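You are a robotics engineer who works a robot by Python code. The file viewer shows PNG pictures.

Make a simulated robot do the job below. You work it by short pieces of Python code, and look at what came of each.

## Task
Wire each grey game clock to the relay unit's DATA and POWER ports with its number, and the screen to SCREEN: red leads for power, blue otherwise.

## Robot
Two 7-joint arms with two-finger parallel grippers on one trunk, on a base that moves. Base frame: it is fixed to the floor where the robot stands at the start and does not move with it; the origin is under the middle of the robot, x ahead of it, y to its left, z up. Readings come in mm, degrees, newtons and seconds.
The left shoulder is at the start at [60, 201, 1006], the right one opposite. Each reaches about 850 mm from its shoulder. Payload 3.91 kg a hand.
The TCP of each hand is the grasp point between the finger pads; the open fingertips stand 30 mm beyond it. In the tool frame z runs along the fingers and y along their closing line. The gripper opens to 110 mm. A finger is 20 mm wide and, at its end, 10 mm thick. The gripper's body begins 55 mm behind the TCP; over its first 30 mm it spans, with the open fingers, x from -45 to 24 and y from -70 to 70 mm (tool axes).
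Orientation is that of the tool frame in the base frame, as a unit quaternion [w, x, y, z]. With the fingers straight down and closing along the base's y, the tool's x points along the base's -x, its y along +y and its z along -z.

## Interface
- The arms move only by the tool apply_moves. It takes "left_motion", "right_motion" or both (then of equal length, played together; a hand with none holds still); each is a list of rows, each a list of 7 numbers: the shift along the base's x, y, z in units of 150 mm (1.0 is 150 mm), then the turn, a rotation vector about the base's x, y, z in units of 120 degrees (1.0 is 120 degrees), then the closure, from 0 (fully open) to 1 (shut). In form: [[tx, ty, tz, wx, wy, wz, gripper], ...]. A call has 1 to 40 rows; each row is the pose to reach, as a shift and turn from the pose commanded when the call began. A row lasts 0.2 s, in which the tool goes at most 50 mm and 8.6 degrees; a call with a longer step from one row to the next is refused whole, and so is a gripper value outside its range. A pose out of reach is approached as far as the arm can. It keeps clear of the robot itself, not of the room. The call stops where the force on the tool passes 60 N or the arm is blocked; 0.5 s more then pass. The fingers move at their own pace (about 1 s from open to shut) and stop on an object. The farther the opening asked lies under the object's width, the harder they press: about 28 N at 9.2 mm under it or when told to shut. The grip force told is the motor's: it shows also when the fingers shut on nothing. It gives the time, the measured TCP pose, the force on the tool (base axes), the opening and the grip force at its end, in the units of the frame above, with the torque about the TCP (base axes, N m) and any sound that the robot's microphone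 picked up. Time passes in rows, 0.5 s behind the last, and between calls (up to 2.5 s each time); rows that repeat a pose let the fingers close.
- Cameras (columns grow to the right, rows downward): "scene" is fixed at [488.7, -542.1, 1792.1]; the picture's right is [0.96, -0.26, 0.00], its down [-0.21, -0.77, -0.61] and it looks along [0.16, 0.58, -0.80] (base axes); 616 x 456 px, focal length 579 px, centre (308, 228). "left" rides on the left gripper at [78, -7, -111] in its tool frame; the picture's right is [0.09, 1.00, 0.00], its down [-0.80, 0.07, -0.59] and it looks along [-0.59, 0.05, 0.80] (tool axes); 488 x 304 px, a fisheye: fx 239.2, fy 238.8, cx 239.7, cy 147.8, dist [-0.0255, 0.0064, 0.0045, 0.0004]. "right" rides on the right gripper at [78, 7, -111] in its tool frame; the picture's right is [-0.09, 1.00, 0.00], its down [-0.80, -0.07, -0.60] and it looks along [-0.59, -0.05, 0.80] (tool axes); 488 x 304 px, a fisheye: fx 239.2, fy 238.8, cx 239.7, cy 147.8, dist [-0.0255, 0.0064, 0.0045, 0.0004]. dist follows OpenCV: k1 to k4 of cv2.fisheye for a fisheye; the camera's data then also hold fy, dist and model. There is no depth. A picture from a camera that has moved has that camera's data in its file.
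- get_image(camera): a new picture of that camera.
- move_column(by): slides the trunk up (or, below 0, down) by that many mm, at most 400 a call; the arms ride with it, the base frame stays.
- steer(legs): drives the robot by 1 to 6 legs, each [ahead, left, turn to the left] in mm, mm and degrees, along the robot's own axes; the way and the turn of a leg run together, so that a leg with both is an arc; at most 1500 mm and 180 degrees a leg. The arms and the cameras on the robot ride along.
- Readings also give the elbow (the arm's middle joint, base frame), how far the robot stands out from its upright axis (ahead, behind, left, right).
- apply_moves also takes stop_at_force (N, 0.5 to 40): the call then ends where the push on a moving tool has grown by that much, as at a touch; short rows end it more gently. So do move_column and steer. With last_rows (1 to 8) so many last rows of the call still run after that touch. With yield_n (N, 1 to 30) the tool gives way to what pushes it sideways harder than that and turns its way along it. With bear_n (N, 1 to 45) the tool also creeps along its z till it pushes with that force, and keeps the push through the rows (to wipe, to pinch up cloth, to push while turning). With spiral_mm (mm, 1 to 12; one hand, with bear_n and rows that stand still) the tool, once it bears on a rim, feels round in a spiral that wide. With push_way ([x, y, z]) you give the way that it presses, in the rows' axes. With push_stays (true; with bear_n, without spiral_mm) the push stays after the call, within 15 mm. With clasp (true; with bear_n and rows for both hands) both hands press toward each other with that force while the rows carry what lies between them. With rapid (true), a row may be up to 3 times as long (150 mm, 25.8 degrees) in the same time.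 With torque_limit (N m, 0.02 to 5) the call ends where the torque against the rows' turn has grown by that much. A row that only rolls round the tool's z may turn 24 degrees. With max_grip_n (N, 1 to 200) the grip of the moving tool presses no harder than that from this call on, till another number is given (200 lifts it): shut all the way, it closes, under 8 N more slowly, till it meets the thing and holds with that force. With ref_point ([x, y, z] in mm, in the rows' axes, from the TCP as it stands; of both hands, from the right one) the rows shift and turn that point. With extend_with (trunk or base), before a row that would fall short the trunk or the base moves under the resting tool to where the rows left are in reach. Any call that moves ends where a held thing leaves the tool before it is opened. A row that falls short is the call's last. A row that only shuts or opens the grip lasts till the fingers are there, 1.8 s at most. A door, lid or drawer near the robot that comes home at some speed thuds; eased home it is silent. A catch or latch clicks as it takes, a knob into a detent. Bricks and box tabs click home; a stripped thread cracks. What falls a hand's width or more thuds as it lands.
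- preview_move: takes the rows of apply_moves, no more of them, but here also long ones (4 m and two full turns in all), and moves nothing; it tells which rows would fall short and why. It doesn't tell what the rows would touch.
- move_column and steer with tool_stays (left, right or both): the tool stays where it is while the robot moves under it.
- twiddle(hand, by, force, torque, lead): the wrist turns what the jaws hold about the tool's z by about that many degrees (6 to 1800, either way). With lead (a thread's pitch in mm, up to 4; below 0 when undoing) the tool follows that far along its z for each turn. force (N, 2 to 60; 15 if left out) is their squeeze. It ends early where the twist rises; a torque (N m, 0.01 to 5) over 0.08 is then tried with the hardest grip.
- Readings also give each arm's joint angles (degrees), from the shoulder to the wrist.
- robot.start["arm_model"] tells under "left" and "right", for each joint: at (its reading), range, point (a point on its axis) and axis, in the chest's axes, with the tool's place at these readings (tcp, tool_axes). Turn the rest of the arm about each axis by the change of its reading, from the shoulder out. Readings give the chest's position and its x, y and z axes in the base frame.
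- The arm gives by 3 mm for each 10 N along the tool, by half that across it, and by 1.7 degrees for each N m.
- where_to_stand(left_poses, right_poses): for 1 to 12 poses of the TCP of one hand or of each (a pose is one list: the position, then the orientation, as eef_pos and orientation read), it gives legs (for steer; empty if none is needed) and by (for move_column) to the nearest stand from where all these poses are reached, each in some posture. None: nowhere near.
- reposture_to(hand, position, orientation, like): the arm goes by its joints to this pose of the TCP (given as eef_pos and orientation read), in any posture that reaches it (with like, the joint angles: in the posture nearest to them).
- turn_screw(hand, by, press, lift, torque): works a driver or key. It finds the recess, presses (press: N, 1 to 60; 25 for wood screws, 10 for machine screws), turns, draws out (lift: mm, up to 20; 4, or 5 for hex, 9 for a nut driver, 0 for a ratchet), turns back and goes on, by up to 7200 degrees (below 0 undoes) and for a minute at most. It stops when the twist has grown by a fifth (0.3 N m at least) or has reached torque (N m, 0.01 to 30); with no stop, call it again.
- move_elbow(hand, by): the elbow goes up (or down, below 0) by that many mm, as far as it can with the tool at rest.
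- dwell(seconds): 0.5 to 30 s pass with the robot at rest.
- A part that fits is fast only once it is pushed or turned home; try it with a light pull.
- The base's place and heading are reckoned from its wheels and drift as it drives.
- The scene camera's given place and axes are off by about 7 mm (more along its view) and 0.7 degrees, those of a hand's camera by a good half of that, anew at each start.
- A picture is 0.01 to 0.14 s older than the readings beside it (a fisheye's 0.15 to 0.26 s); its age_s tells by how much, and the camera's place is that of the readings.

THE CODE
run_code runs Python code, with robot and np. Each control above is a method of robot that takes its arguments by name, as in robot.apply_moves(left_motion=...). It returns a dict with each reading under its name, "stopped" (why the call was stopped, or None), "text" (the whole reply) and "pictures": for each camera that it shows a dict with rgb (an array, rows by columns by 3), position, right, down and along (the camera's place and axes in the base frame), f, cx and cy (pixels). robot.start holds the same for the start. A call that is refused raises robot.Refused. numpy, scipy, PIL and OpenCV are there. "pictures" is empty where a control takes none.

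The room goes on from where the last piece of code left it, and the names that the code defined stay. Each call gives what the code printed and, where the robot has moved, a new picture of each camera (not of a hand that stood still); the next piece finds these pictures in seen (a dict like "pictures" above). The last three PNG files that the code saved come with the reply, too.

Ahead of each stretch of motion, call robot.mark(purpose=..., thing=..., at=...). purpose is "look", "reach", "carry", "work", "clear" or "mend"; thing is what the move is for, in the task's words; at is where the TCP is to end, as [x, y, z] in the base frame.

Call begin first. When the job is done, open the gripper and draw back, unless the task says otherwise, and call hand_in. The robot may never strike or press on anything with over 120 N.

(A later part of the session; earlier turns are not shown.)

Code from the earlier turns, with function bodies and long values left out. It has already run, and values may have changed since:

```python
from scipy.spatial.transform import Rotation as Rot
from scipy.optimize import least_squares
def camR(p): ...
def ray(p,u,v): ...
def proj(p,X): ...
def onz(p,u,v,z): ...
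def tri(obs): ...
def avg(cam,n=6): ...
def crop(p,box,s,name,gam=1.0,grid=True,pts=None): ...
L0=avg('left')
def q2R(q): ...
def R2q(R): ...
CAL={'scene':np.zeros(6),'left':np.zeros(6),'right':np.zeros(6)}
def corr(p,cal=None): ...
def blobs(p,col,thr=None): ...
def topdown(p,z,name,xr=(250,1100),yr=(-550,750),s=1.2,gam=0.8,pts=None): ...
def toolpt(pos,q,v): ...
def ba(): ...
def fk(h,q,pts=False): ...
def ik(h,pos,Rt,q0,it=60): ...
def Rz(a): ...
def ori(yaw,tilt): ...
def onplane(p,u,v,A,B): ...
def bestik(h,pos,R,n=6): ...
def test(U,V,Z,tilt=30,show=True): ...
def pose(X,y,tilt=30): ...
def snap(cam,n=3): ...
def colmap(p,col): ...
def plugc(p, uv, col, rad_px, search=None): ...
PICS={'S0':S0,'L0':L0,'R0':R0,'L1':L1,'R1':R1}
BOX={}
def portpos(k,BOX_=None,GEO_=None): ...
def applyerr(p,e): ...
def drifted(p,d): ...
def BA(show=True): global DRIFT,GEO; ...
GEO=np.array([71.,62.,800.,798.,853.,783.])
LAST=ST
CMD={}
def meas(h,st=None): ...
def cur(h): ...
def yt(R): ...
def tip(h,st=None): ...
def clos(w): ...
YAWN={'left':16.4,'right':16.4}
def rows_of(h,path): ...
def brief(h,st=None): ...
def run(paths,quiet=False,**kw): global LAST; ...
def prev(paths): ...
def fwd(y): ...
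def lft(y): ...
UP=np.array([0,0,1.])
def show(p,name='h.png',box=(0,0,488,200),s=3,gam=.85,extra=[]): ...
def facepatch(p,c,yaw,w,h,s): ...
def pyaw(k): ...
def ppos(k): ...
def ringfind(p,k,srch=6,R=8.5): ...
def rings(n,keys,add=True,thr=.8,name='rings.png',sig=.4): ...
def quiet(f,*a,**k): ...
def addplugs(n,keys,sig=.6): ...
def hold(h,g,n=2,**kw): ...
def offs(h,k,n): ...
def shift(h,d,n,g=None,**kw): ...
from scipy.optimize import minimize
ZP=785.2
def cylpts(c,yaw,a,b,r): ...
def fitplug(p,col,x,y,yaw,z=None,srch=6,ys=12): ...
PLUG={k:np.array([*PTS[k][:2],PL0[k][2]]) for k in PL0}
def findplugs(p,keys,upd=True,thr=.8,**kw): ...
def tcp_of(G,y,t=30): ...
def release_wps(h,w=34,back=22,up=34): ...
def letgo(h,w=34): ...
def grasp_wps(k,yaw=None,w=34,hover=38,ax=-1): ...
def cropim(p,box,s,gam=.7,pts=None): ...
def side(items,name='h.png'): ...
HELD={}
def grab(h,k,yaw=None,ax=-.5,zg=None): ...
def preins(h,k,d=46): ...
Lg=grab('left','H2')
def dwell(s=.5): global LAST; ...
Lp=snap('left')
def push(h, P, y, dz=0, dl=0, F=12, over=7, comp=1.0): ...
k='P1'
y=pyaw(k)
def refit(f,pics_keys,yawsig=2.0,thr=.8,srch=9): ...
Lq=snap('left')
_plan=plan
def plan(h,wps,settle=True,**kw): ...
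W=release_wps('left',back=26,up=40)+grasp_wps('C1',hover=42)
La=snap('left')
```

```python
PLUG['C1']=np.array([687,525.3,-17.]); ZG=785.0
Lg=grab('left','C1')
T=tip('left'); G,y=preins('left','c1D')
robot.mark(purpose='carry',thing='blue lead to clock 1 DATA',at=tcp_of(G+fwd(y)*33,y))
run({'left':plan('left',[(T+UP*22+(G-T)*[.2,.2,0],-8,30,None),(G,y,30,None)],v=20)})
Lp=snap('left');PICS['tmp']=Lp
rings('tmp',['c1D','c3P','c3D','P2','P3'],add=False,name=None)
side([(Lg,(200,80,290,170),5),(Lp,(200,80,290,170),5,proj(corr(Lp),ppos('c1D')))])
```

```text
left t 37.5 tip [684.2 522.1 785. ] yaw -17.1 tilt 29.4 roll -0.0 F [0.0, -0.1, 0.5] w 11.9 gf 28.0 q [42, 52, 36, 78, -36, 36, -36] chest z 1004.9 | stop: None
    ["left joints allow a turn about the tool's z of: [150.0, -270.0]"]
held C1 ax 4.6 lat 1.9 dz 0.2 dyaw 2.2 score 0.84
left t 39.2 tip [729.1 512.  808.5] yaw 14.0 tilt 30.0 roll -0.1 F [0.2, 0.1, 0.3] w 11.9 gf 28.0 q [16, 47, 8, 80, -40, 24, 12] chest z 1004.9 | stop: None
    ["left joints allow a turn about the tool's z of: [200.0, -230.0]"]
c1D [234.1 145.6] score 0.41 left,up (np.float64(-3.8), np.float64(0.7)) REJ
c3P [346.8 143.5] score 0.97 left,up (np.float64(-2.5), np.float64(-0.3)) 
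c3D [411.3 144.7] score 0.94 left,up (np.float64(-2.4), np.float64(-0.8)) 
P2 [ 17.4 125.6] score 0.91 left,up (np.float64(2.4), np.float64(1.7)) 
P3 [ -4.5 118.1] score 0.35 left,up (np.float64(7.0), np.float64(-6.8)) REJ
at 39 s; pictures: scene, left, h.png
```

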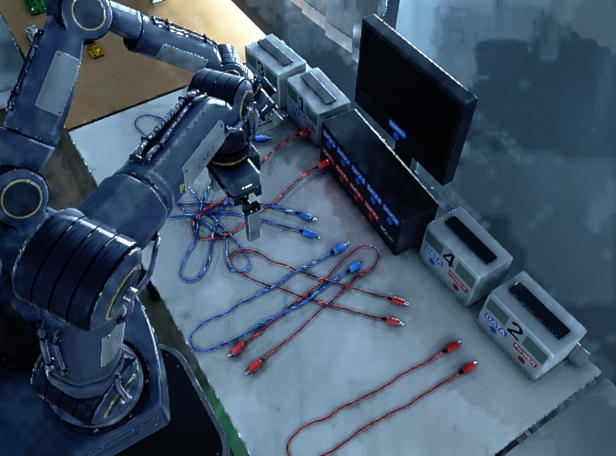

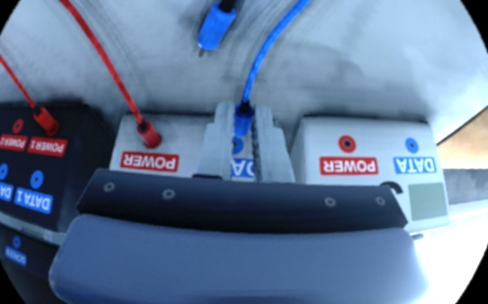

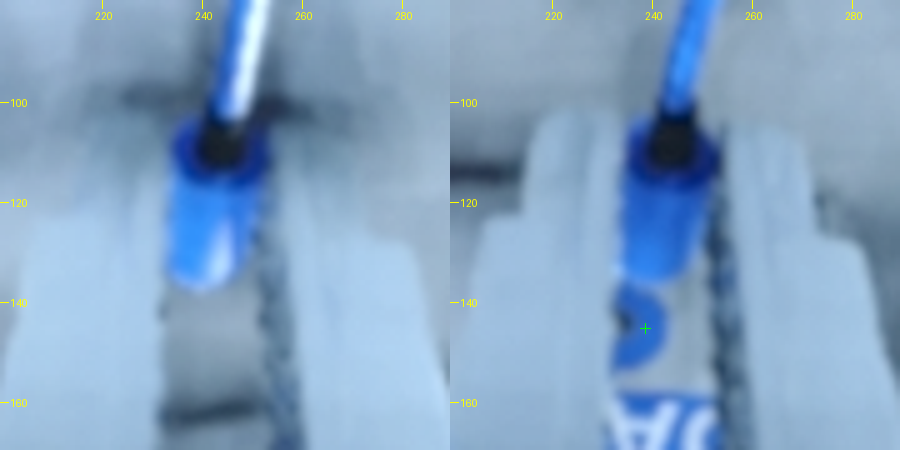

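```python
def cur(h):
    p,R=meas(h)
    if h in CMD:
        pc,Rc=CMD[h]
        if np.linalg.norm(pc-p)<1.3 and np.degrees(Rot.from_matrix(Rc@R.T).magnitude())<.6: return pc,Rc
    return p,R
def holefind(p,k,h,srch=7):
    # ring seen through the gap of the fingers: match only on the part that shows
    pc=corr(p); c=ppos(k); y=pyaw(k); s=3; W=srch+13
    im=facepatch(pc,c,y,W,W,s).astype(np.float32)
    a=np.arange(-W*s,W*s+1)/s; A,B=np.meshgrid(a,a); P=c-A[...,None]*lft(y)-B[...,None]*UP
    uv=proj(pc,P.reshape(-1,3)); U=uv[:,0].reshape(A.shape); V=uv[:,1].reshape(A.shape)
    u0,sl,vmin=GAP[h]; M=((np.abs(U-(u0+sl*(V-140)))<8)&(V>vmin)).astype(np.float32)
    m=(im[...,0]-(im[...,1]+im[...,2])/2) if 'P' in k else (im[...,2]-(im[...,0]+im[...,1])/2)
    def sc(q):
        r=np.hypot(A-q[0],B-q[1]); T=np.clip((8.6-r)/1.5+.5,0,1)-np.clip((3.0-r)/1.5+.5,0,1)
        w=M*np.clip((12-r),0,1)*np.clip(B-q[1]+11,0,1); n=w.sum()
        if n<40*s*s: return 0
        a_=T-(T*w).sum()/n; b_=m-(m*w).sum()/n
        return (a_*b_*w).sum()/np.sqrt((a_*a_*w).sum()*(b_*b_*w).sum()+1e-9)
    g=np.arange(-srch,srch+.1,1.); b=max((sc((i,j)),i,j) for i in g for j in g)
    r=minimize(lambda q:-sc(q),b[1:],method='Nelder-Mead',options=dict(initial_simplex=np.vstack([b[1:],b[1:]+np.eye(2)*.7]),xatol=.05))
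    X=c-r.x[0]*lft(y)-r.x[1]*UP; uv=proj(pc,X); d=ray(pc,*uv); Xz=onz(pc,*uv,c[2])
    print('hole',k,uv.round(1),'score %.2f left %.1f up %.1f | at port height: fwd %.1f left %.1f'%(-r.fun,-r.x[0],-r.x[1],(Xz-c)@fwd(y),(Xz-c)@lft(y)))
    return X,uv,Xz
GAP={'left':(241.5,-.03,137.5)}
def aim(h,k,others=()):
    dwell(); p=snap(h); PICS['tmp']=p
    if others: rings('tmp',others,add=False,name=None)
    X,uv,Xz=holefind(p,k,h); T=tip(h); y=yt(meas(h)[1])[0]; H=HELD[h]; pc=corr(p)
    c=T+fwd(y)*H['ax']+UP*H['dz']; d=(ppos(k)-c)@fwd(y)
    line=proj(pc,[c-fwd(y)*13,c+fwd(y)*13+UP*6.8,c+fwd(y)*d])
    print('plug line at the face',line[2].round(1),'F',LAST[h+'_wrist_force'])
    box=(205,85,275,165) if h=='left' else (205,85,275,165)
    side([(H['pic'],box,6),(p,box,6,np.vstack([line,uv]))])
    return X,Xz,p
X,Xz,Lp=aim('left','c1D',['c3P','c3D','P2','D2'])
```

```text
c3P [347.2 144.9] score 0.98 left,up (np.float64(-2.4), np.float64(1.0)) 
c3D [411.8 146.6] score 0.95 left,up (np.float64(-2.4), np.float64(1.1)) 
P2 [ 16.7 125.6] score 0.90 left,up (np.float64(0.3), np.float64(1.5)) 
D2 [  2.9 170.5] score 0.74 left,up (np.float64(2.6), np.float64(-0.1)) REJ
hole c1D [233.9 145.1] score 0.90 left -4.2 up 0.1 | at port height: fwd 0.2 left -4.2
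plug line at the face [240.1 145.5] F [-0.4, 0.1, -0.4]
at 40 s; pictures: scene, h.png
```

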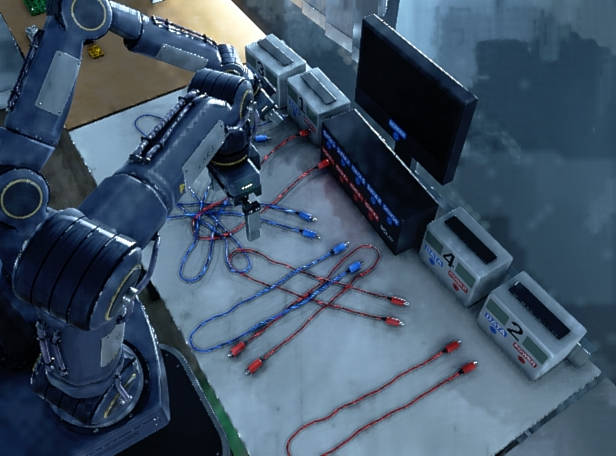

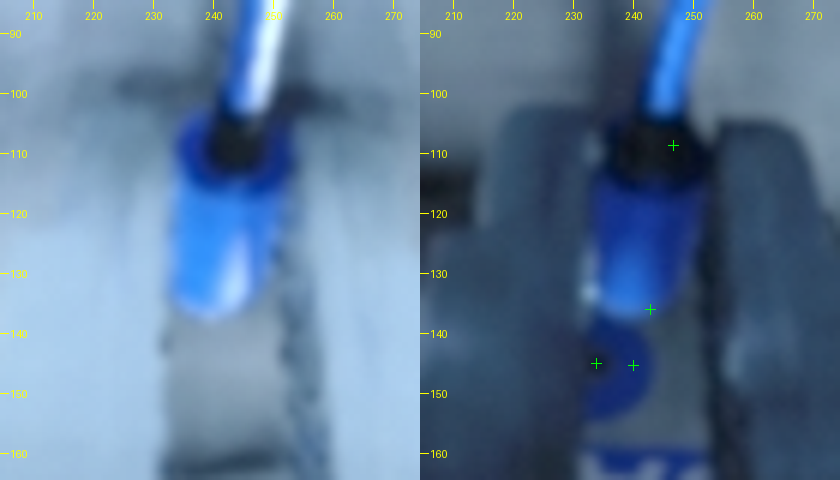

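```python
p,R=meas('left'); print(LAST['left_eef_pos'],LAST['left_orientation'])
print((R.T@(Lp['position']-p)).round(2),(camR(Lp)@R).round(4))
p0,R0_=meas('left',robot.start); print((R0_.T@(L0['position']-p0)).round(2),(camR(L0)@R0_).round(4))
print(yt(R),np.degrees(np.arcsin(R[2,1])),CAL['left'])
pc=corr(Lp); print(proj(pc,[p+R@[10,0,30],p+R@[0,0,30]]))
```

```text
[714.4, 508.3, 834.5] [0.257, -0.118, 0.959, 0.031]
[  77.09   -7.3  -111.69] [[ 0.0882  0.9961  0.0031]
 [-0.8019  0.0728 -0.593 ]
 [-0.5908  0.0498  0.8052]]
[  80.12   -6.42 -111.83] [[ 0.087   0.9962 -0.0025]
 [-0.8004  0.0684 -0.5954]
 [-0.593   0.0538  0.8033]]
(np.float64(14.011065000603242), np.float64(29.995710521194308)) -0.06836912995863313 [-2.6371825   0.23274233  0.12827786  0.02132349  0.14943435 -0.14169889]
[[246.99491629 101.90203905]
 [245.51382202 115.19630689]]
at 40 s; pictures: none, as the robot has not moved
```

```python
def tcam(sg):
    a=np.radians(5*sg); b=np.radians(36.45)
    r=np.array([np.sin(a),np.cos(a),0]); o=np.array([np.cos(a),-np.sin(a),0]); z=np.array([0,0,1.])
    return 78.3*o+[0,0,-111.5],np.array([r,-np.cos(b)*o-np.sin(b)*z,-np.sin(b)*o+np.cos(b)*z])
TC={'left':tcam(1),'right':tcam(-1)}
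def attach(p,pos,R):
    t,A=TC[p['cam']]; p['position']=pos+R@t; p['right'],p['down'],p['along']=A@R.T; p['tool']=(pos,R); return p
def snap(cam,n=3):
    p=avg(cam,n); p['cam']=cam
    if cam!='scene':
        t,A=TC[cam]; pos,R=meas(cam)
        if not LAST.get('fused_'+cam):
            Rc=Rot.from_matrix(camR(p).T@A).as_matrix(); Rm=Rot.from_matrix([R,Rc]).mean().as_matrix()
            pos=.5*pos+.5*(p['position']-Rm@t); R=Rm
            LAST[cam+'_eef_pos']=pos; LAST[cam+'_orientation']=R2q(R); LAST['fused_'+cam]=True
        attach(p,pos,R)
    return p
def toolview(h): return corr(attach(dict(PICS['L2' if h=='left' else 'R1']),np.zeros(3),np.eye(3)))
def t_of(d,z): return np.array([0,0,30.])+ori(0,30).T@np.array([d,0,z])
print(proj(toolview('left'),[[10,0,30],t_of(-12.5,-6.3),t_of(13,7.3)]).round(1))
def r_(c):
    CAL['left'][:2]=c; uv=proj(toolview('left'),[[10,0,30],t_of(-12.5,-6.3),t_of(13,7.3)])
    return np.r_[uv[0]-[243.2,103.8],(uv[1,0]-244)*2,(uv[2,0]-240.5)*2]
s=least_squares(r_,CAL['left'][:2].copy()); r_(s.x); print(CAL['left'].round(2),s.fun.round(2))
print(proj(toolview('left'),[[10,0,30],t_of(-12.5,-6.3),t_of(13,7.3)]).round(1))
def aim(h,k,others=(),wait=True):
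    if wait: dwell()
    p=snap(h); PICS['tmp']=p
    if others: rings('tmp',others,add=False,name=None)
    X,uv,Xz=holefind(p,k,h); T=tip(h); y=yt(meas(h)[1])[0]; H=HELD[h]; pc=corr(p)
    c=T+fwd(y)*H['ax']+UP*H['dz']; d=(ppos(k)-c)@fwd(y)
    line=proj(pc,[c-fwd(y)*13,c+fwd(y)*13+UP*6.8,c+fwd(y)*d])
    print('plug line at the face',line[2].round(1),'F',LAST[h+'_wrist_force'])
    side([(H['pic'],(215,90,270,160),6),(p,(215,90,270,160),6,np.vstack([line,uv]))])
    return X,Xz,p
X,Xz,Lp=aim('left','c1D',['c3P','c3D','P2'],wait=False)
```

```text
[[245.6 102.9]
 [246.2  97.9]
 [242.2 134.3]]
[-1.3  -0.38  0.13  0.02  0.15 -0.14] [ 0.33 -0.    0.22 -0.42]
[[243.5 103.8]
 [244.1  98.8]
 [240.3 135.2]]
c3P [347.2 145. ] score 0.97 left,up (np.float64(-0.4), np.float64(0.2)) 
c3D [411.8 146.6] score 0.95 left,up (np.float64(-0.2), np.float64(0.4)) 
P2 [ 16.7 125.6] score 0.90 left,up (np.float64(1.3), np.float64(0.0)) 
hole c1D [233.9 145.1] score 0.90 left -2.4 up -0.9 | at port height: fwd -2.1 left -2.4
plug line at the face [237.5 146.7] F [-0.4, 0.1, -0.4]
at 40 s; pictures: h.png
```

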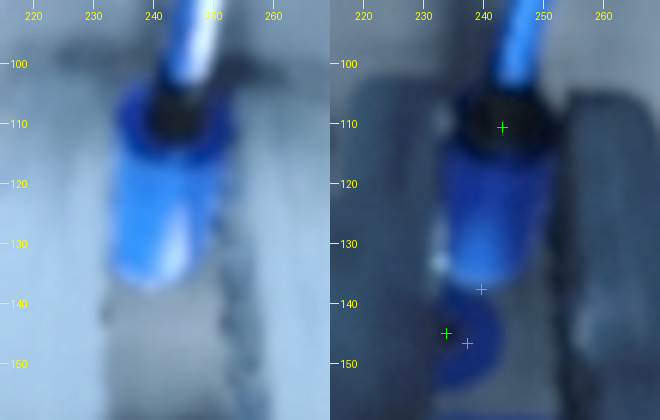

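```python
def press(h,k,P,name,**kw):
    y=kw.pop('y',pyaw(k))
    robot.mark(purpose='work',thing=name,at=tcp_of(P-fwd(y)*13.5,y))
    push(h,P,y,**kw)
press('left','c1D',(X+Xz)/2,'blue lead into clock 1 DATA',over=16,F=11)
Lq=snap('left'); side([(Lq,(180,80,300,185),5)])
```

```text
to go 30.7, lat -3.3, up -0.7
left t 42.2 tip [758.7 514.5 807.7] yaw 14.4 tilt 29.5 roll -0.4 F [2.9, -0.1, -0.9] w 11.9 gf 28.4 q [16, 51, 9, 72, -38, 28, 10] chest z 1006.0 | stop: stopped in row 10 (left hand): the force on the tool changed by as much as was asked; the commanded pose now lies on the row's line, as far along as the tool got
    ["left joints allow a turn about the tool's z of: [200.0, -220.0]", 'heard: snap', "stopped in row 10 (left hand): the force on the tool changed by as much as was asked; the commanded pose now lies on the row's line, as far along as the tool got"]
barrel to face 1.6 lat 1.1 up 0.3 torque [0.01, -0.06, 0.03]
at 42 s; pictures: scene, left, h.png
```

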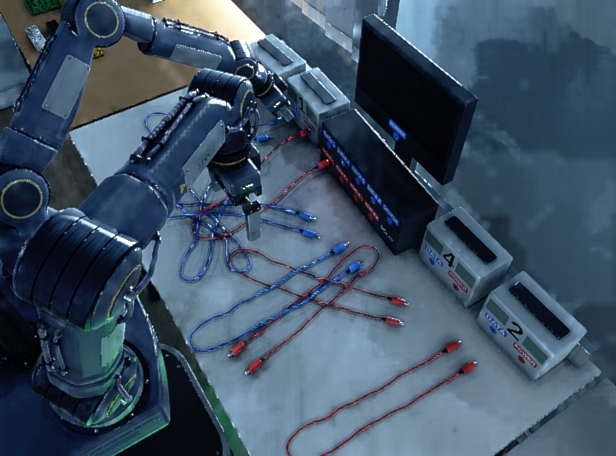

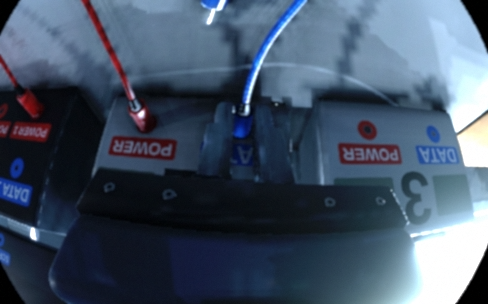

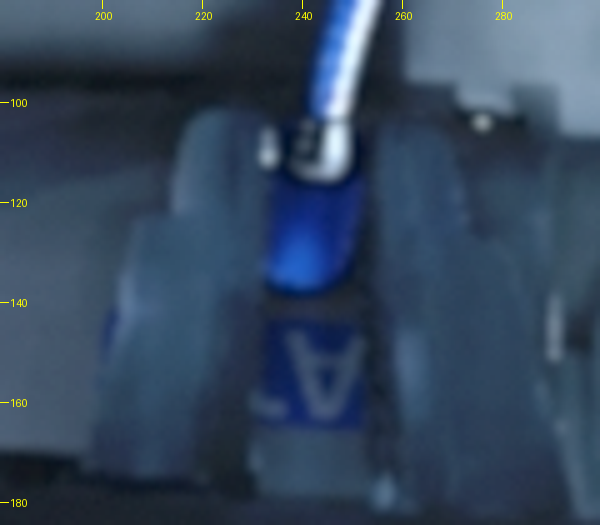

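```python
def reach(h,k,name,via=(),rel=True,yaw=None,w=34,hover=42,v=36,other=None,srch=6,stop=-1):
    a=PLUG[k][2] if yaw is None else yaw
    if yaw is None: a+=360*round((YAWN[h]-a)/360)
    W=(release_wps(h,back=26,up=40) if rel else [])+list(via)+grasp_wps(k,yaw=a,w=w,hover=hover)
    robot.mark(purpose='reach',thing=name,at=tcp_of(W[-1][0],a))
    paths={h:plan(h,W[:stop],v=v)}
    if other: paths.update(other)
    run(paths)
    p=snap(h); findplugs(p,[k],thr=.6,srch=srch); return p
findplugs(La,['B1','B2'])
letgo('left')
La=reach('left','B1','blue lead for clock 3, first plug',via=[(np.array([650,455,870.]),33,30,None)])
```

```text
B1 [607.9 439.8  44.8] score 0.91 change [12.9 24.2 -6.5] 
B2 [645.2 409.6  46.3] score 0.93 change [ 8.7 16.4 -2. ] 
left t 45.3 tip [605.8 438.  793.9] yaw 44.8 tilt 29.9 roll 0.2 F [0.1, -0.3, 0.6] w 33.6 gf 0.2 q [-30, 46, -42, 112, -65, 6, 93] chest z 1005.2 | stop: None
    ["left joints allow a turn about the tool's z of: [280.0, -210.0]"]
B1 [607.2 438.9  44.8] score 0.84 change [-0.8 -0.9 -0. ]
at 45 s; pictures: scene, left
```

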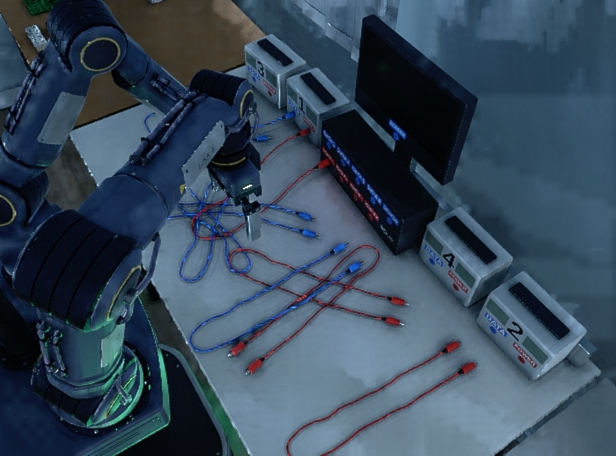

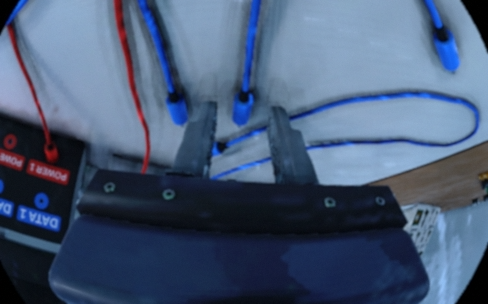

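```python
def carry(h,k,name,via=(),lift=26,v=30,other=None,d=46):
    T=tip(h); G,y=preins(h,k,d); y0=YAWN[h]
    if 'endyaw' in HELD[h]: y=HELD[h]['endyaw']
    else: y+=360*round((y0-y)/360)
    robot.mark(purpose='carry',thing=name,at=tcp_of(G+fwd(y)*(d-13),y))
    W=[(T+UP*lift+(G-T)*[1,1,0]*min(.15,8/np.linalg.norm(G-T)),y0+(y-y0)*.04,30,None)]+list(via)+[(G,y,30,None)]
    paths={h:plan(h,W,v=v,settle=False)}
    if other: paths.update(other)
    run(paths)
Lg=grab('left','B1')
G,y=preins('left','c3D')
carry('left','c3D','blue lead to clock 3 DATA',via=[(np.array([632,560,838.]),32,30,None)])
X,Xz,Lp=aim('left','c3D',['c3P'])
```

```text
left t 47.7 tip [607.7 438.2 784.6] yaw 44.7 tilt 30.3 roll -0.2 F [0.6, -0.4, 0.6] w 11.7 gf 27.8 q [-32, 49, -45, 112, -65, 2, 95] chest z 1005.2 | stop: None
    ["left joints allow a turn about the tool's z of: [280.0, -300.0]"]
held B1 ax 1.8 lat -0.5 dz -0.3 dyaw -3.4 score 0.49
left t 50.6 tip [663.8 659.  809.3] yaw 22.0 tilt 29.9 roll -0.0 F [-0.3, -0.4, -0.3] w 12.0 gf 28.1 q [38, 47, 20, 71, -38, 30, -1] chest z 1006.1 | stop: None
    ["left joints allow a turn about the tool's z of: [180.0, -230.0]"]
c3P [152.2 139. ] score 0.98 left,up (np.float64(-2.7), np.float64(-0.1)) 
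hole c3D [233.9 144.7] score 0.96 left -2.8 up -0.1 | at port height: fwd -0.2 left -2.8
plug line at the face [237.6 145.3] F [0.6, -0.7, 0.3]
at 51 s; pictures: scene, left, h.png
```

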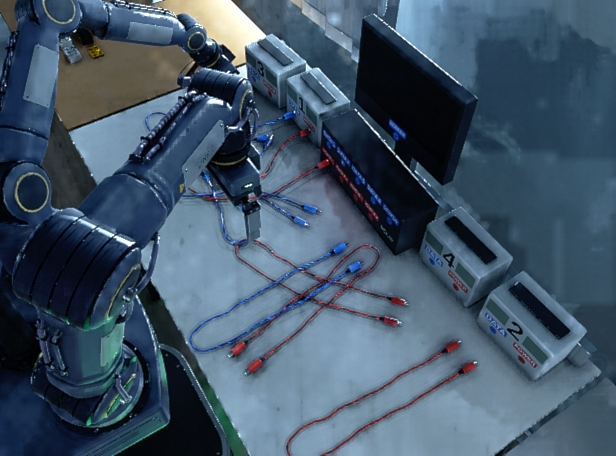

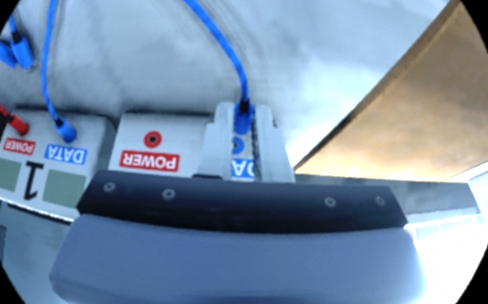

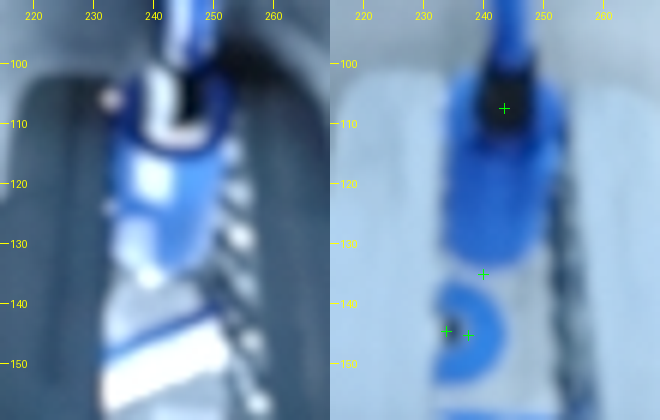

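```python
press('left','c3D',(X+Xz)/2,'blue lead into clock 3 DATA',over=34,F=11,y=20.5)
Lq=snap('left'); side([(Lq,(120,80,300,185),5)])
```

```text
to go 32.8, lat -2.0, up -0.4
left t 54.2 tip [705.  673.3 809. ] yaw 20.6 tilt 29.5 roll -0.2 F [2.7, 1.1, -0.4] w 12.0 gf 28.0 q [35, 54, 21, 57, -36, 37, -6] chest z 1006.1 | stop: stopped in row 13 (left hand): the force on the tool changed by as much as was asked; the commanded pose now lies on the row's line, as far along as the tool got
    ["left joints allow a turn about the tool's z of: [180.0, -220.0]", "stopped in row 13 (left hand): the force on the tool changed by as much as was asked; the commanded pose now lies on the row's line, as far along as the tool got"]
barrel to face -10.7 lat -0.2 up 0.0 torque [0.03, -0.01, -0.01]
at 54 s; pictures: scene, left, h.png
```

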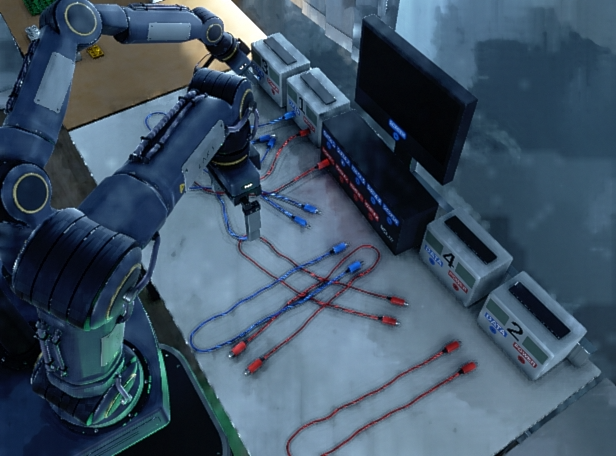

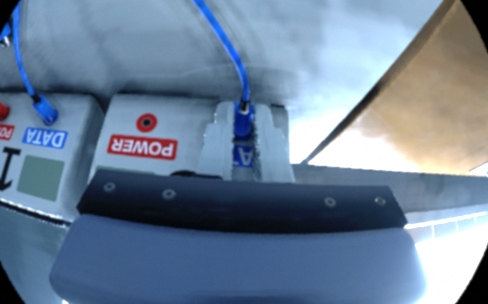

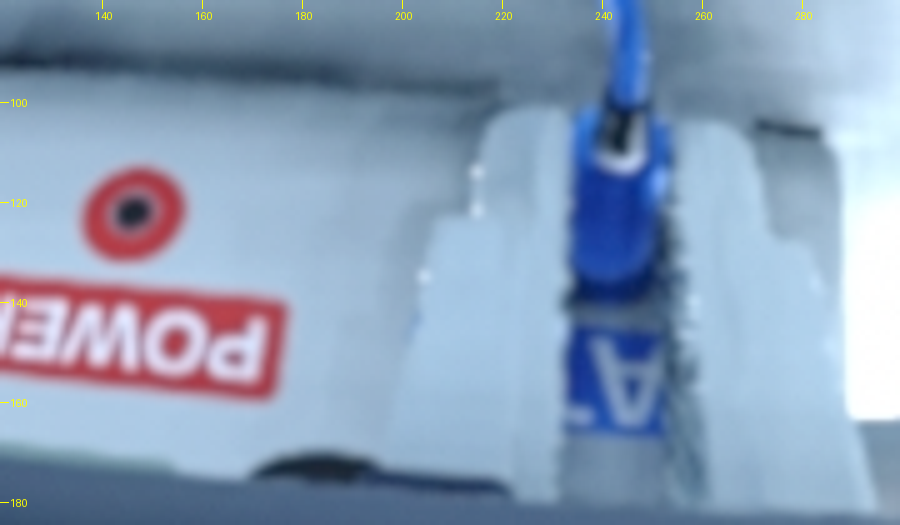

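```python
Xp=onz(corr(Lq),146,122,GEO[2]); T=tip('left'); print(Xp,Xp-ppos('c3P'))
pcq=corr(Lq)
a=onz(pcq,125,91.5,779.5);b=onz(pcq,215,97.5,779.5);c=onz(pcq,280,105.5,779.5)
for u,v in((a,b),(a,c)): print('yaw',np.degrees(np.arctan2(-(v-u)[0],(v-u)[1])))
# label's lower edge: height from the POWER label
l1=onz(pcq,146,137.2,GEO[2]+11.5); l2=onz(pcq,242,145.5,GEO[2]+11.5); print(l1,l2,'yaw',np.degrees(np.arctan2(-(l2-l1)[0],(l2-l1)[1])))
for yy in (17,19,21):
    D=Xp+lft(yy)*72.4; print(yy,((D-T)@fwd(20.6)-HELD['left']['ax']-13).round(1),((D-T)@lft(20.6)).round(1))
```

```text
[745.23981362 612.03782794 808.72859768] [10.27965996  2.12429591  0.        ]
yaw 17.46153880640829
yaw 17.08589085838084
[747.15977454 614.7332558  820.22859768] [724.55790509 683.58864788 820.22859768] yaw 18.172487461453844
17 5.6 0.1
19 3.1 0.2
21 0.6 0.2
at 54 s; pictures: none, as the robot has not moved
```

```python
def repress(h,y,t=None,dist=12,F=16,dl=0,dz=0):
    pc,Rc=cur(h); y0,t0=yt(Rc); t=t0 if t is None else t; H=HELD[h]
    piv=pc+30*Rc[:,2]+fwd(y0)*(H['ax']+18); loc=Rc.T@(piv-pc); dR=Rot.from_matrix(ori(y,t)@Rc.T).as_rotvec(); n=int(np.ceil(dist/2.5)); path=[]
    for i in range(n):
        a=min(1,(i+1)/2); R=Rot.from_rotvec(dR*a).as_matrix()@Rc
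        path.append((piv+fwd(y)*dist*(i+1)/n+a*(lft(y)*dl+UP*dz)-R@loc,R,1.0,y+360*round((YAWN[h]-y)/360)))
    T0=tip(h); run({h:path},stop_at_force=F); print('went',((tip(h)-T0)@fwd(y)).round(1),LAST[h+'_wrist_torque'])
repress('left',17.3,28,dist=16,F=18)
Lq=snap('left'); side([(Lq,(120,80,300,185),5)])
```

```text
left t 55.9 tip [714.2 678.6 808.9] yaw 17.2 tilt 27.8 roll 0.1 F [-13.4, -3.2, 2.1] w 12.0 gf 28.0 q [34, 58, 24, 50, -35, 44, -12] chest z 1005.6 | stop: None
    ["left joints allow a turn about the tool's z of: [170.0, -210.0]", 'heard: snap']
went 10.2 [-0.07, 0.23, -0.02]
at 56 s; pictures: scene, left, h.png
```

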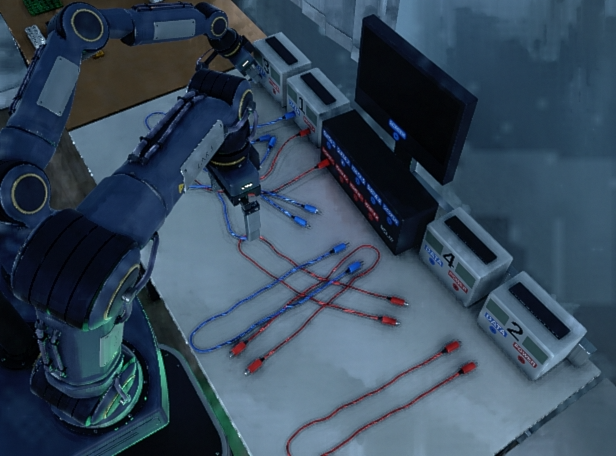

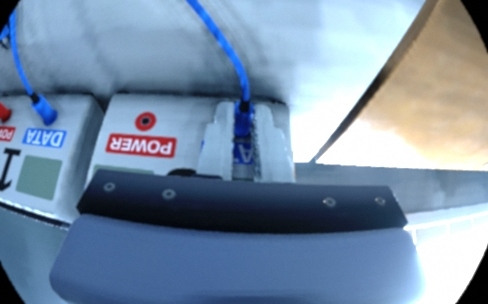

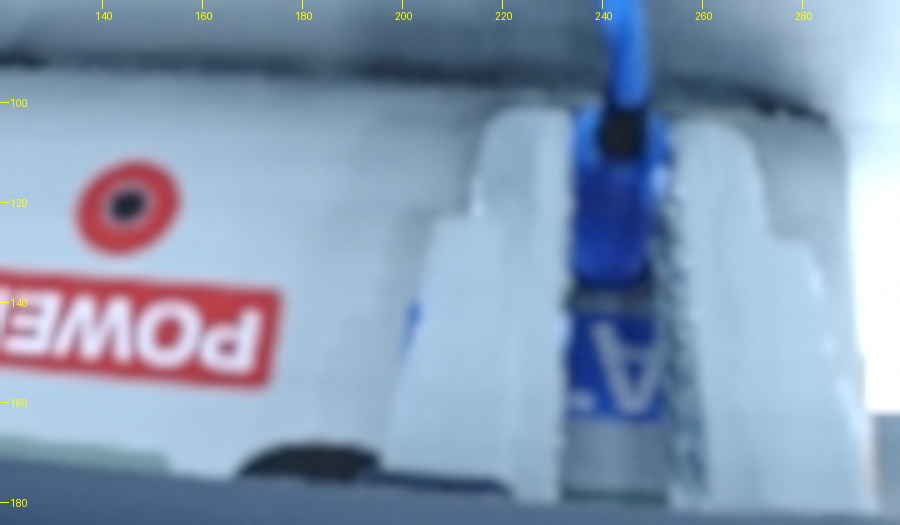

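```python
def tug(h,y,d=None):
    F=np.array(LAST[h+'_wrist_force'])@fwd(y); d=(-F*.42+3.2) if d is None else d
    T0=tip(h); shift(h,-fwd(y)*d,3,quiet=True); CMD.pop(h,None)
    print('tug: went %.1f, pull %.1f N'%((tip(h)-T0)@fwd(y),np.array(LAST[h+'_wrist_force'])@fwd(y)),LAST['text'].count('heard'))
tug('left',17.3)
Lq2=snap('left'); side([(Lq,(200,90,290,175),5),(Lq2,(200,90,290,175),5)])
S=snap('scene'); findplugs(S,['E1','E2','F1','F2','G1','G2','I1','I2'])
crop(S,(140,90,420,390),4,'s.png',.8)
```

```text
tug: went -1.6, pull 0.3 N 0
E1 [764.1 112.   15.3] score 0.95 change [ 0.4  0.7 -2.6] 
E2 [778.8  58.1  20.9] score 0.94 change [-0.5  0.9  0.2] 
F1 [512.1 -56.9 208.6] score 0.98 change [ 0.9 -0.   2.5] 
F2 [533.7 -99.1 207.5] score 0.97 change [0. 0. 0.] 
G1 [836.8 -41.4 -34.9] score 0.98 change [-1.8  0.1  1. ] 
G2 [804.6 -78.1 -32.1] score 0.97 change [-6.8  3.2 -0.2] 
I1 [ 899.8 -162.9   13.5] score 0.96 change [-0.   0.1  0.2] 
I2 [ 911.1 -209.9   13.7] score 0.95 change [0.  0.2 0.9]
at 57 s; pictures: scene, h.png, s.png
```

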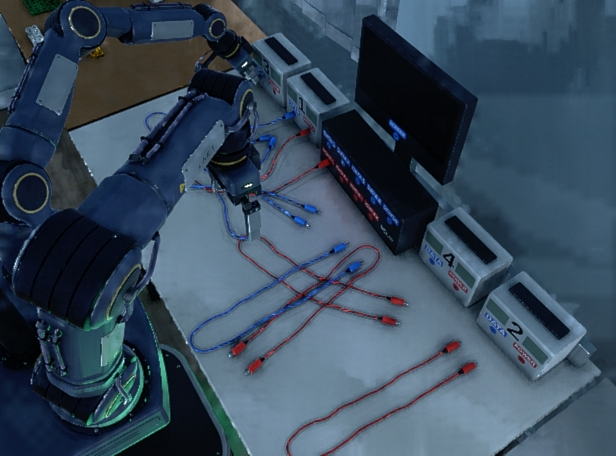

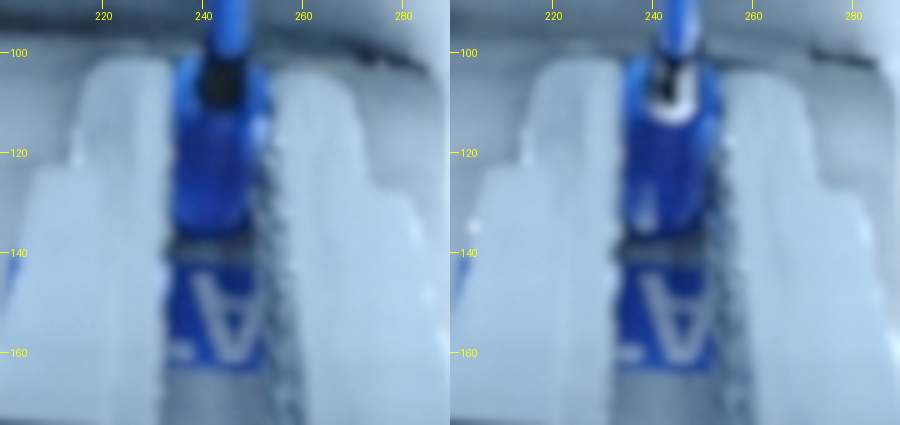

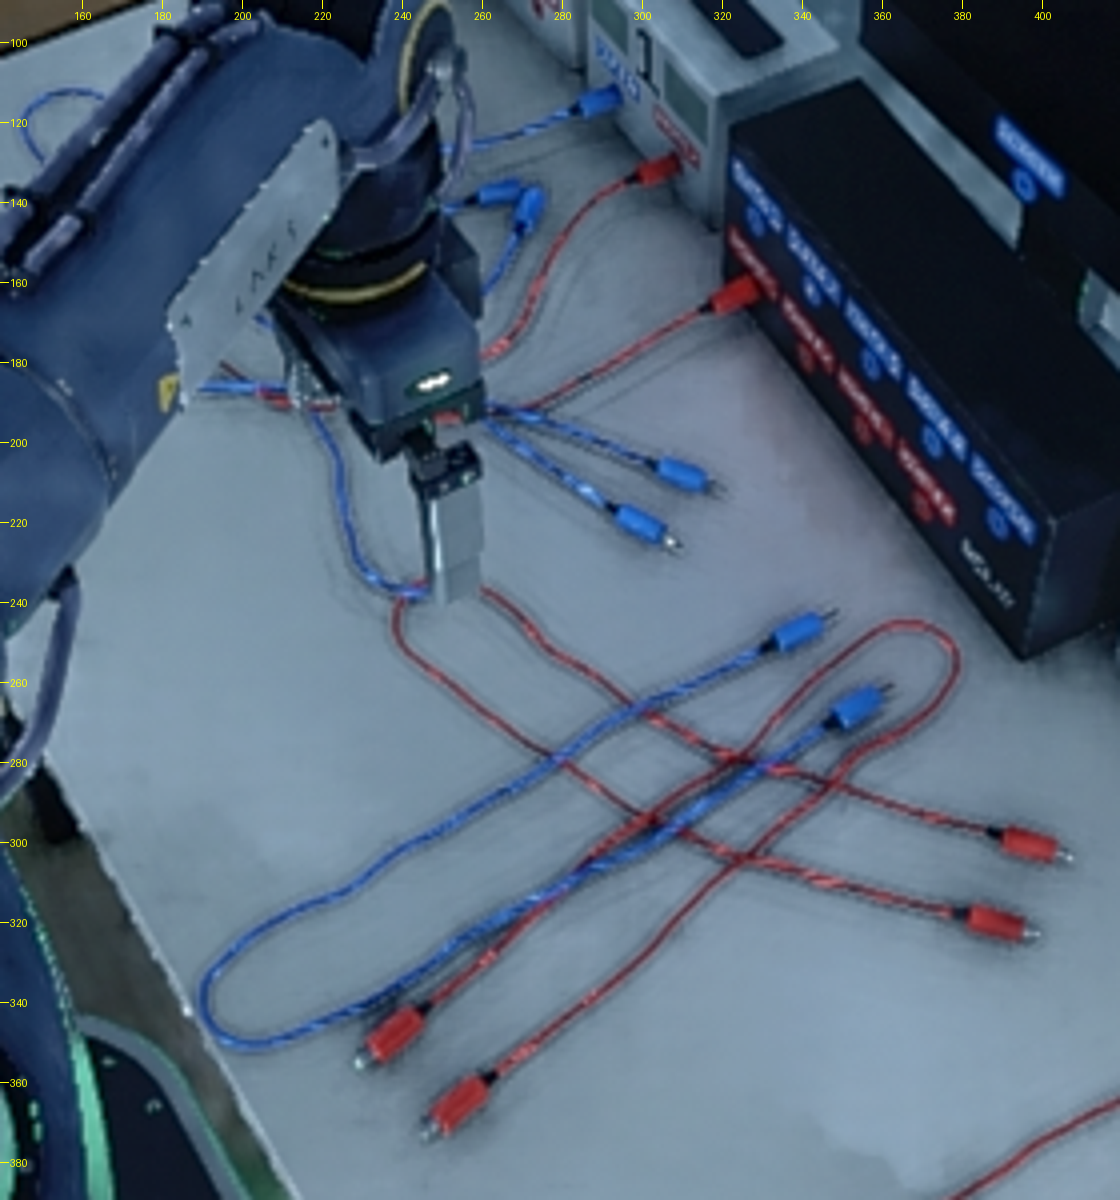

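```python
tug('left',17.3,3.5)
Lq3=snap('left'); 
uv,sc,d,_,_=ringfind(Lq3,'c3P',srch=14); Xp=onz(corr(Lq3),*uv,GEO[2]); D=tip('left')+fwd(17.3)*(13+HELD['left']['ax']); print(Xp,D,sc,'gap',(Xp-D)@fwd(17.3))
BOX['c3']=np.r_[(Xp+lft(17.5)*36.2)[:2],17.5]
side([(Lq2,(200,90,290,175),4),(Lq3,(200,90,290,175),4)])
```

```text
tug: went -4.9, pull 1.4 N 0
[745.88570308 610.04543563 808.72859768] [722.64430135 678.90236546 809.06724983] 0.9608988761901855 gap 1.713658460930991
at 58 s; pictures: scene, left, h.png
```

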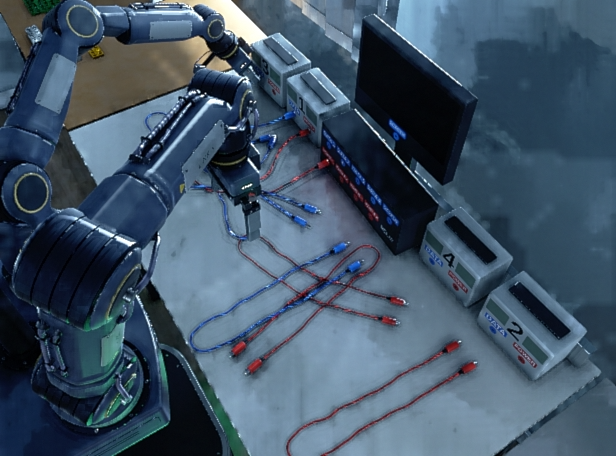

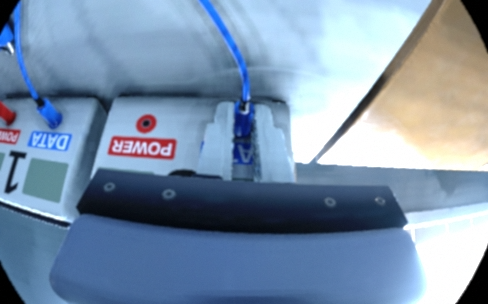

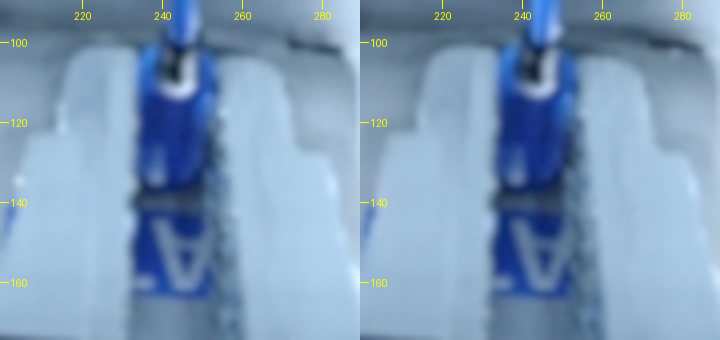

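```python
BOX['c3']=np.r_[(Xp+lft(18.7)*36.2)[:2],18.7]
letgo('left')
X=np.r_[PLUG['E2'][:2],ZP]
robot.mark(purpose='reach',thing='blue lead for clock 4, first plug',at=tcp_of(X,21))
run({'left':plan('left',release_wps('left',back=30,up=45)+[(np.array([610,430,990.]),17,12,clos(70))],v=36),
     'right':plan('right',[(X-fwd(21)*80+UP*130,21,30,clos(80))],v=22)})
dwell()
La=snap('left'); Ra=snap('right'); PICS['R2']=Ra
rings('R2',['P2','P3','P4','D1','D2','D3','D4','SC','c4D','c4P','c2D','c2P'],add=False,name=None)
o=topdown(corr(La),ZP-3,'t.png',xr=(380,860),yr=(60,760),s=2)
crop(Ra,(0,0,488,200),3,'h.png',.7)
```

```text
left t 62.9 tip [610.1 431.2 991.7] yaw 17.3 tilt 11.7 roll 0.3 F [-0.5, 0.3, 1.0] w 69.3 gf 0.1 q [16, 23, 26, 86, -34, 67, 18] chest z 1004.2 | stop: None
    ["left joints allow a turn about the tool's z of: [200.0, -160.0]", "right joints allow a turn about the tool's z of: [230.0, -230.0]"]
right t 62.9 tip [703.8  29.3 913.2] yaw 21.1 tilt 30.2 roll 0.3 F [0.9, 0.7, 0.3] w 79.9 gf 0.1 q [-20, 20, -9, 116, -49, 24, 44] chest z 1004.2 | stop: None
    ["left joints allow a turn about the tool's z of: [200.0, -160.0]", "right joints allow a turn about the tool's z of: [230.0, -230.0]"]
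P2 [353.7 117.8] score 0.90 left,up (np.float64(2.2), np.float64(1.4)) 
P3 [323.  116.6] score 0.94 left,up (np.float64(2.5), np.float64(0.9)) 
P4 [287.5 115.9] score 0.85 left,up (np.float64(2.1), np.float64(0.8)) 
D1 [388.1 145.9] score 0.86 left,up (np.float64(2.0), np.float64(1.4)) 
D2 [361.3 146.3] score 0.91 left,up (np.float64(2.2), np.float64(1.1)) 
D3 [329.2 149.8] score 0.43 left,up (np.float64(0.6), np.float64(5.8)) REJ
D4 [292.9 147.5] score 0.94 left,up (np.float64(2.9), np.float64(0.6)) 
SC [252.  148.3] score 0.95 left,up (np.float64(3.0), np.float64(0.7)) 
c4D [189.8 131.1] score 0.92 left,up (np.float64(3.4), np.float64(0.7)) 
c4P [150.  132.7] score 0.75 left,up (np.float64(2.8), np.float64(-1.0)) REJ
c2D [ 99.2 136.2] score 0.86 left,up (np.float64(4.7), np.float64(0.6)) 
c2P [ 72.3 138.8] score 0.81 left,up (np.float64(4.9), np.float64(0.1))
at 63 s; pictures: scene, right, left, t.png, h.png
```

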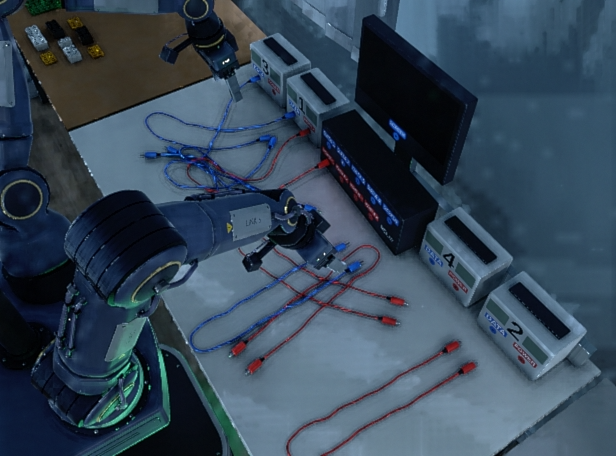

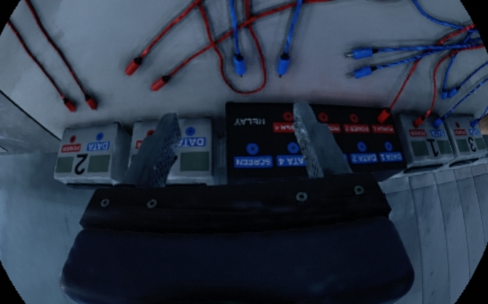

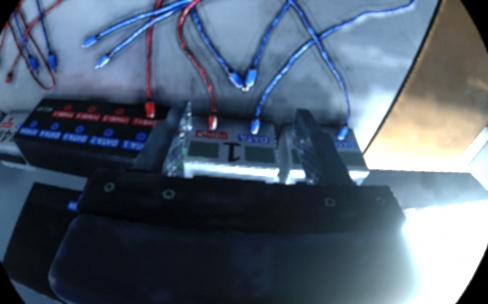

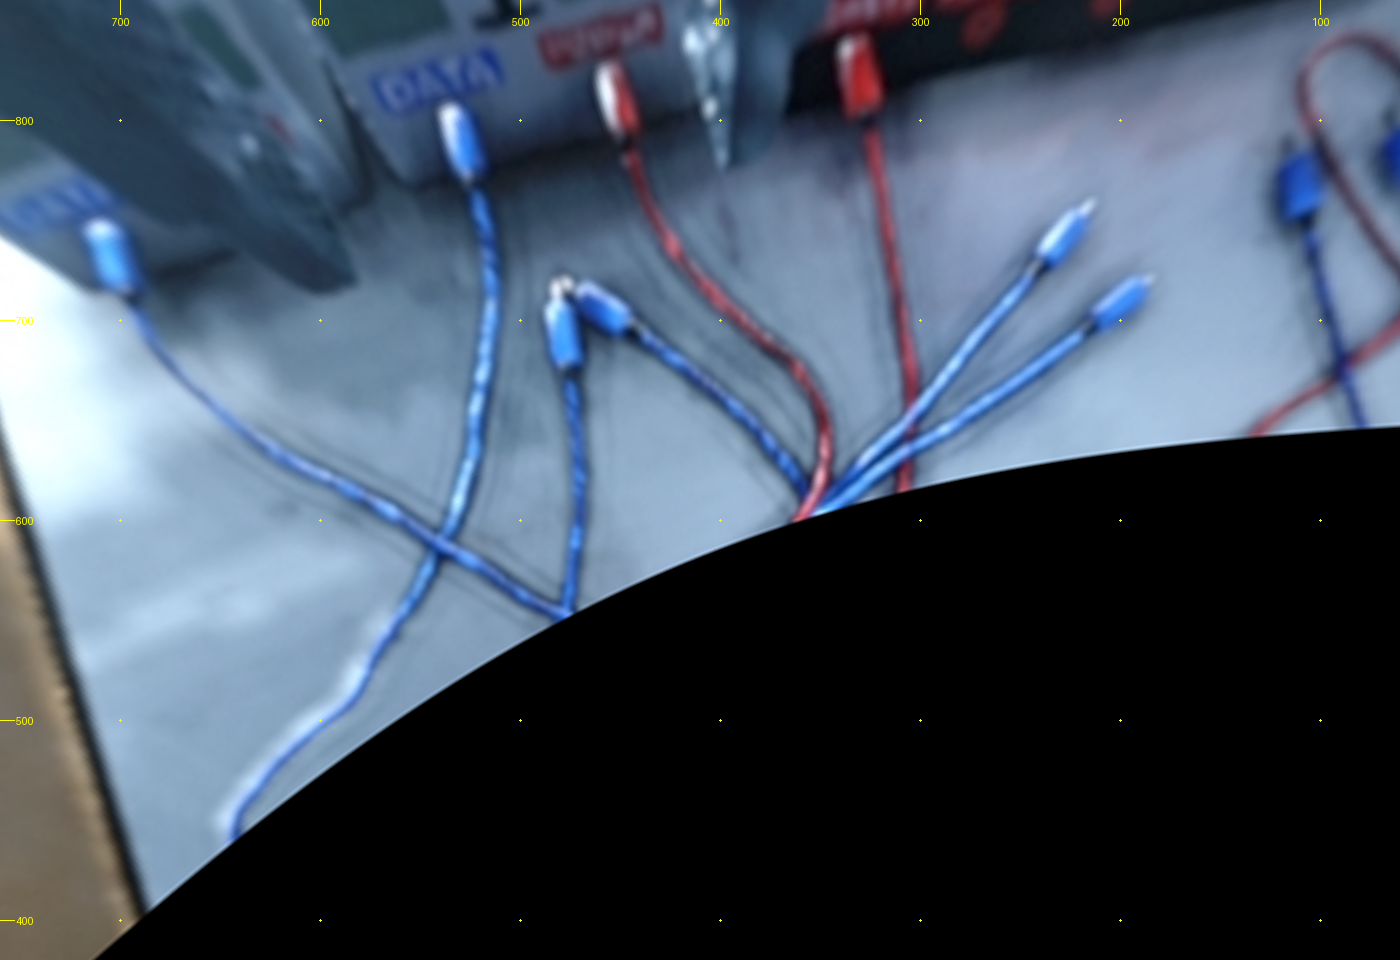

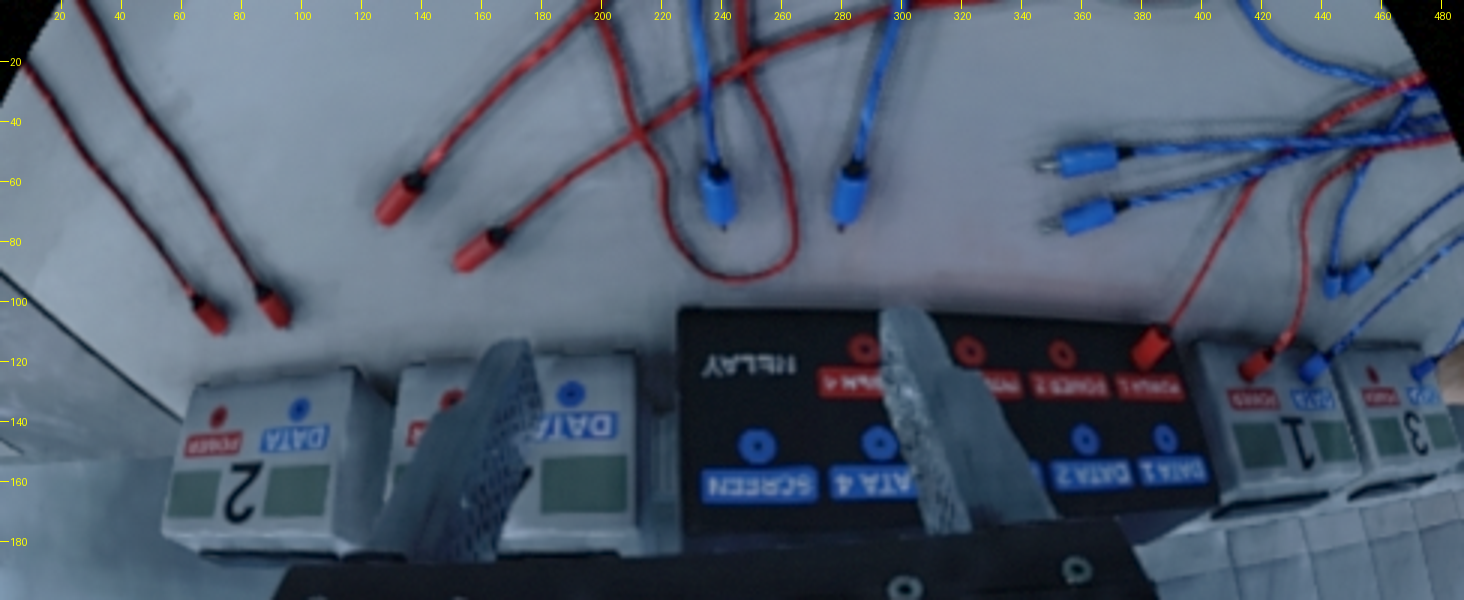

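```python
S=snap('scene',6)
crop(S,(125,85,335,225),7,'s.png',.75)
p,R=meas('right'); w=LAST['right_gripper_width']/2
pp=proj(corr(Ra),[p+R@[x,y,30] for x in(-10,10) for y in(-w,w)]); print(pp.round(1))
side([(Ra,(155,95,205,150),8,pp),(Ra,(275,85,325,140),8,pp)])
```

```text
[[182.4 132.7]
 [292.8 124.4]
 [176.4 108.6]
 [293.6  99.1]]
at 63 s; pictures: s.png, h.png
```

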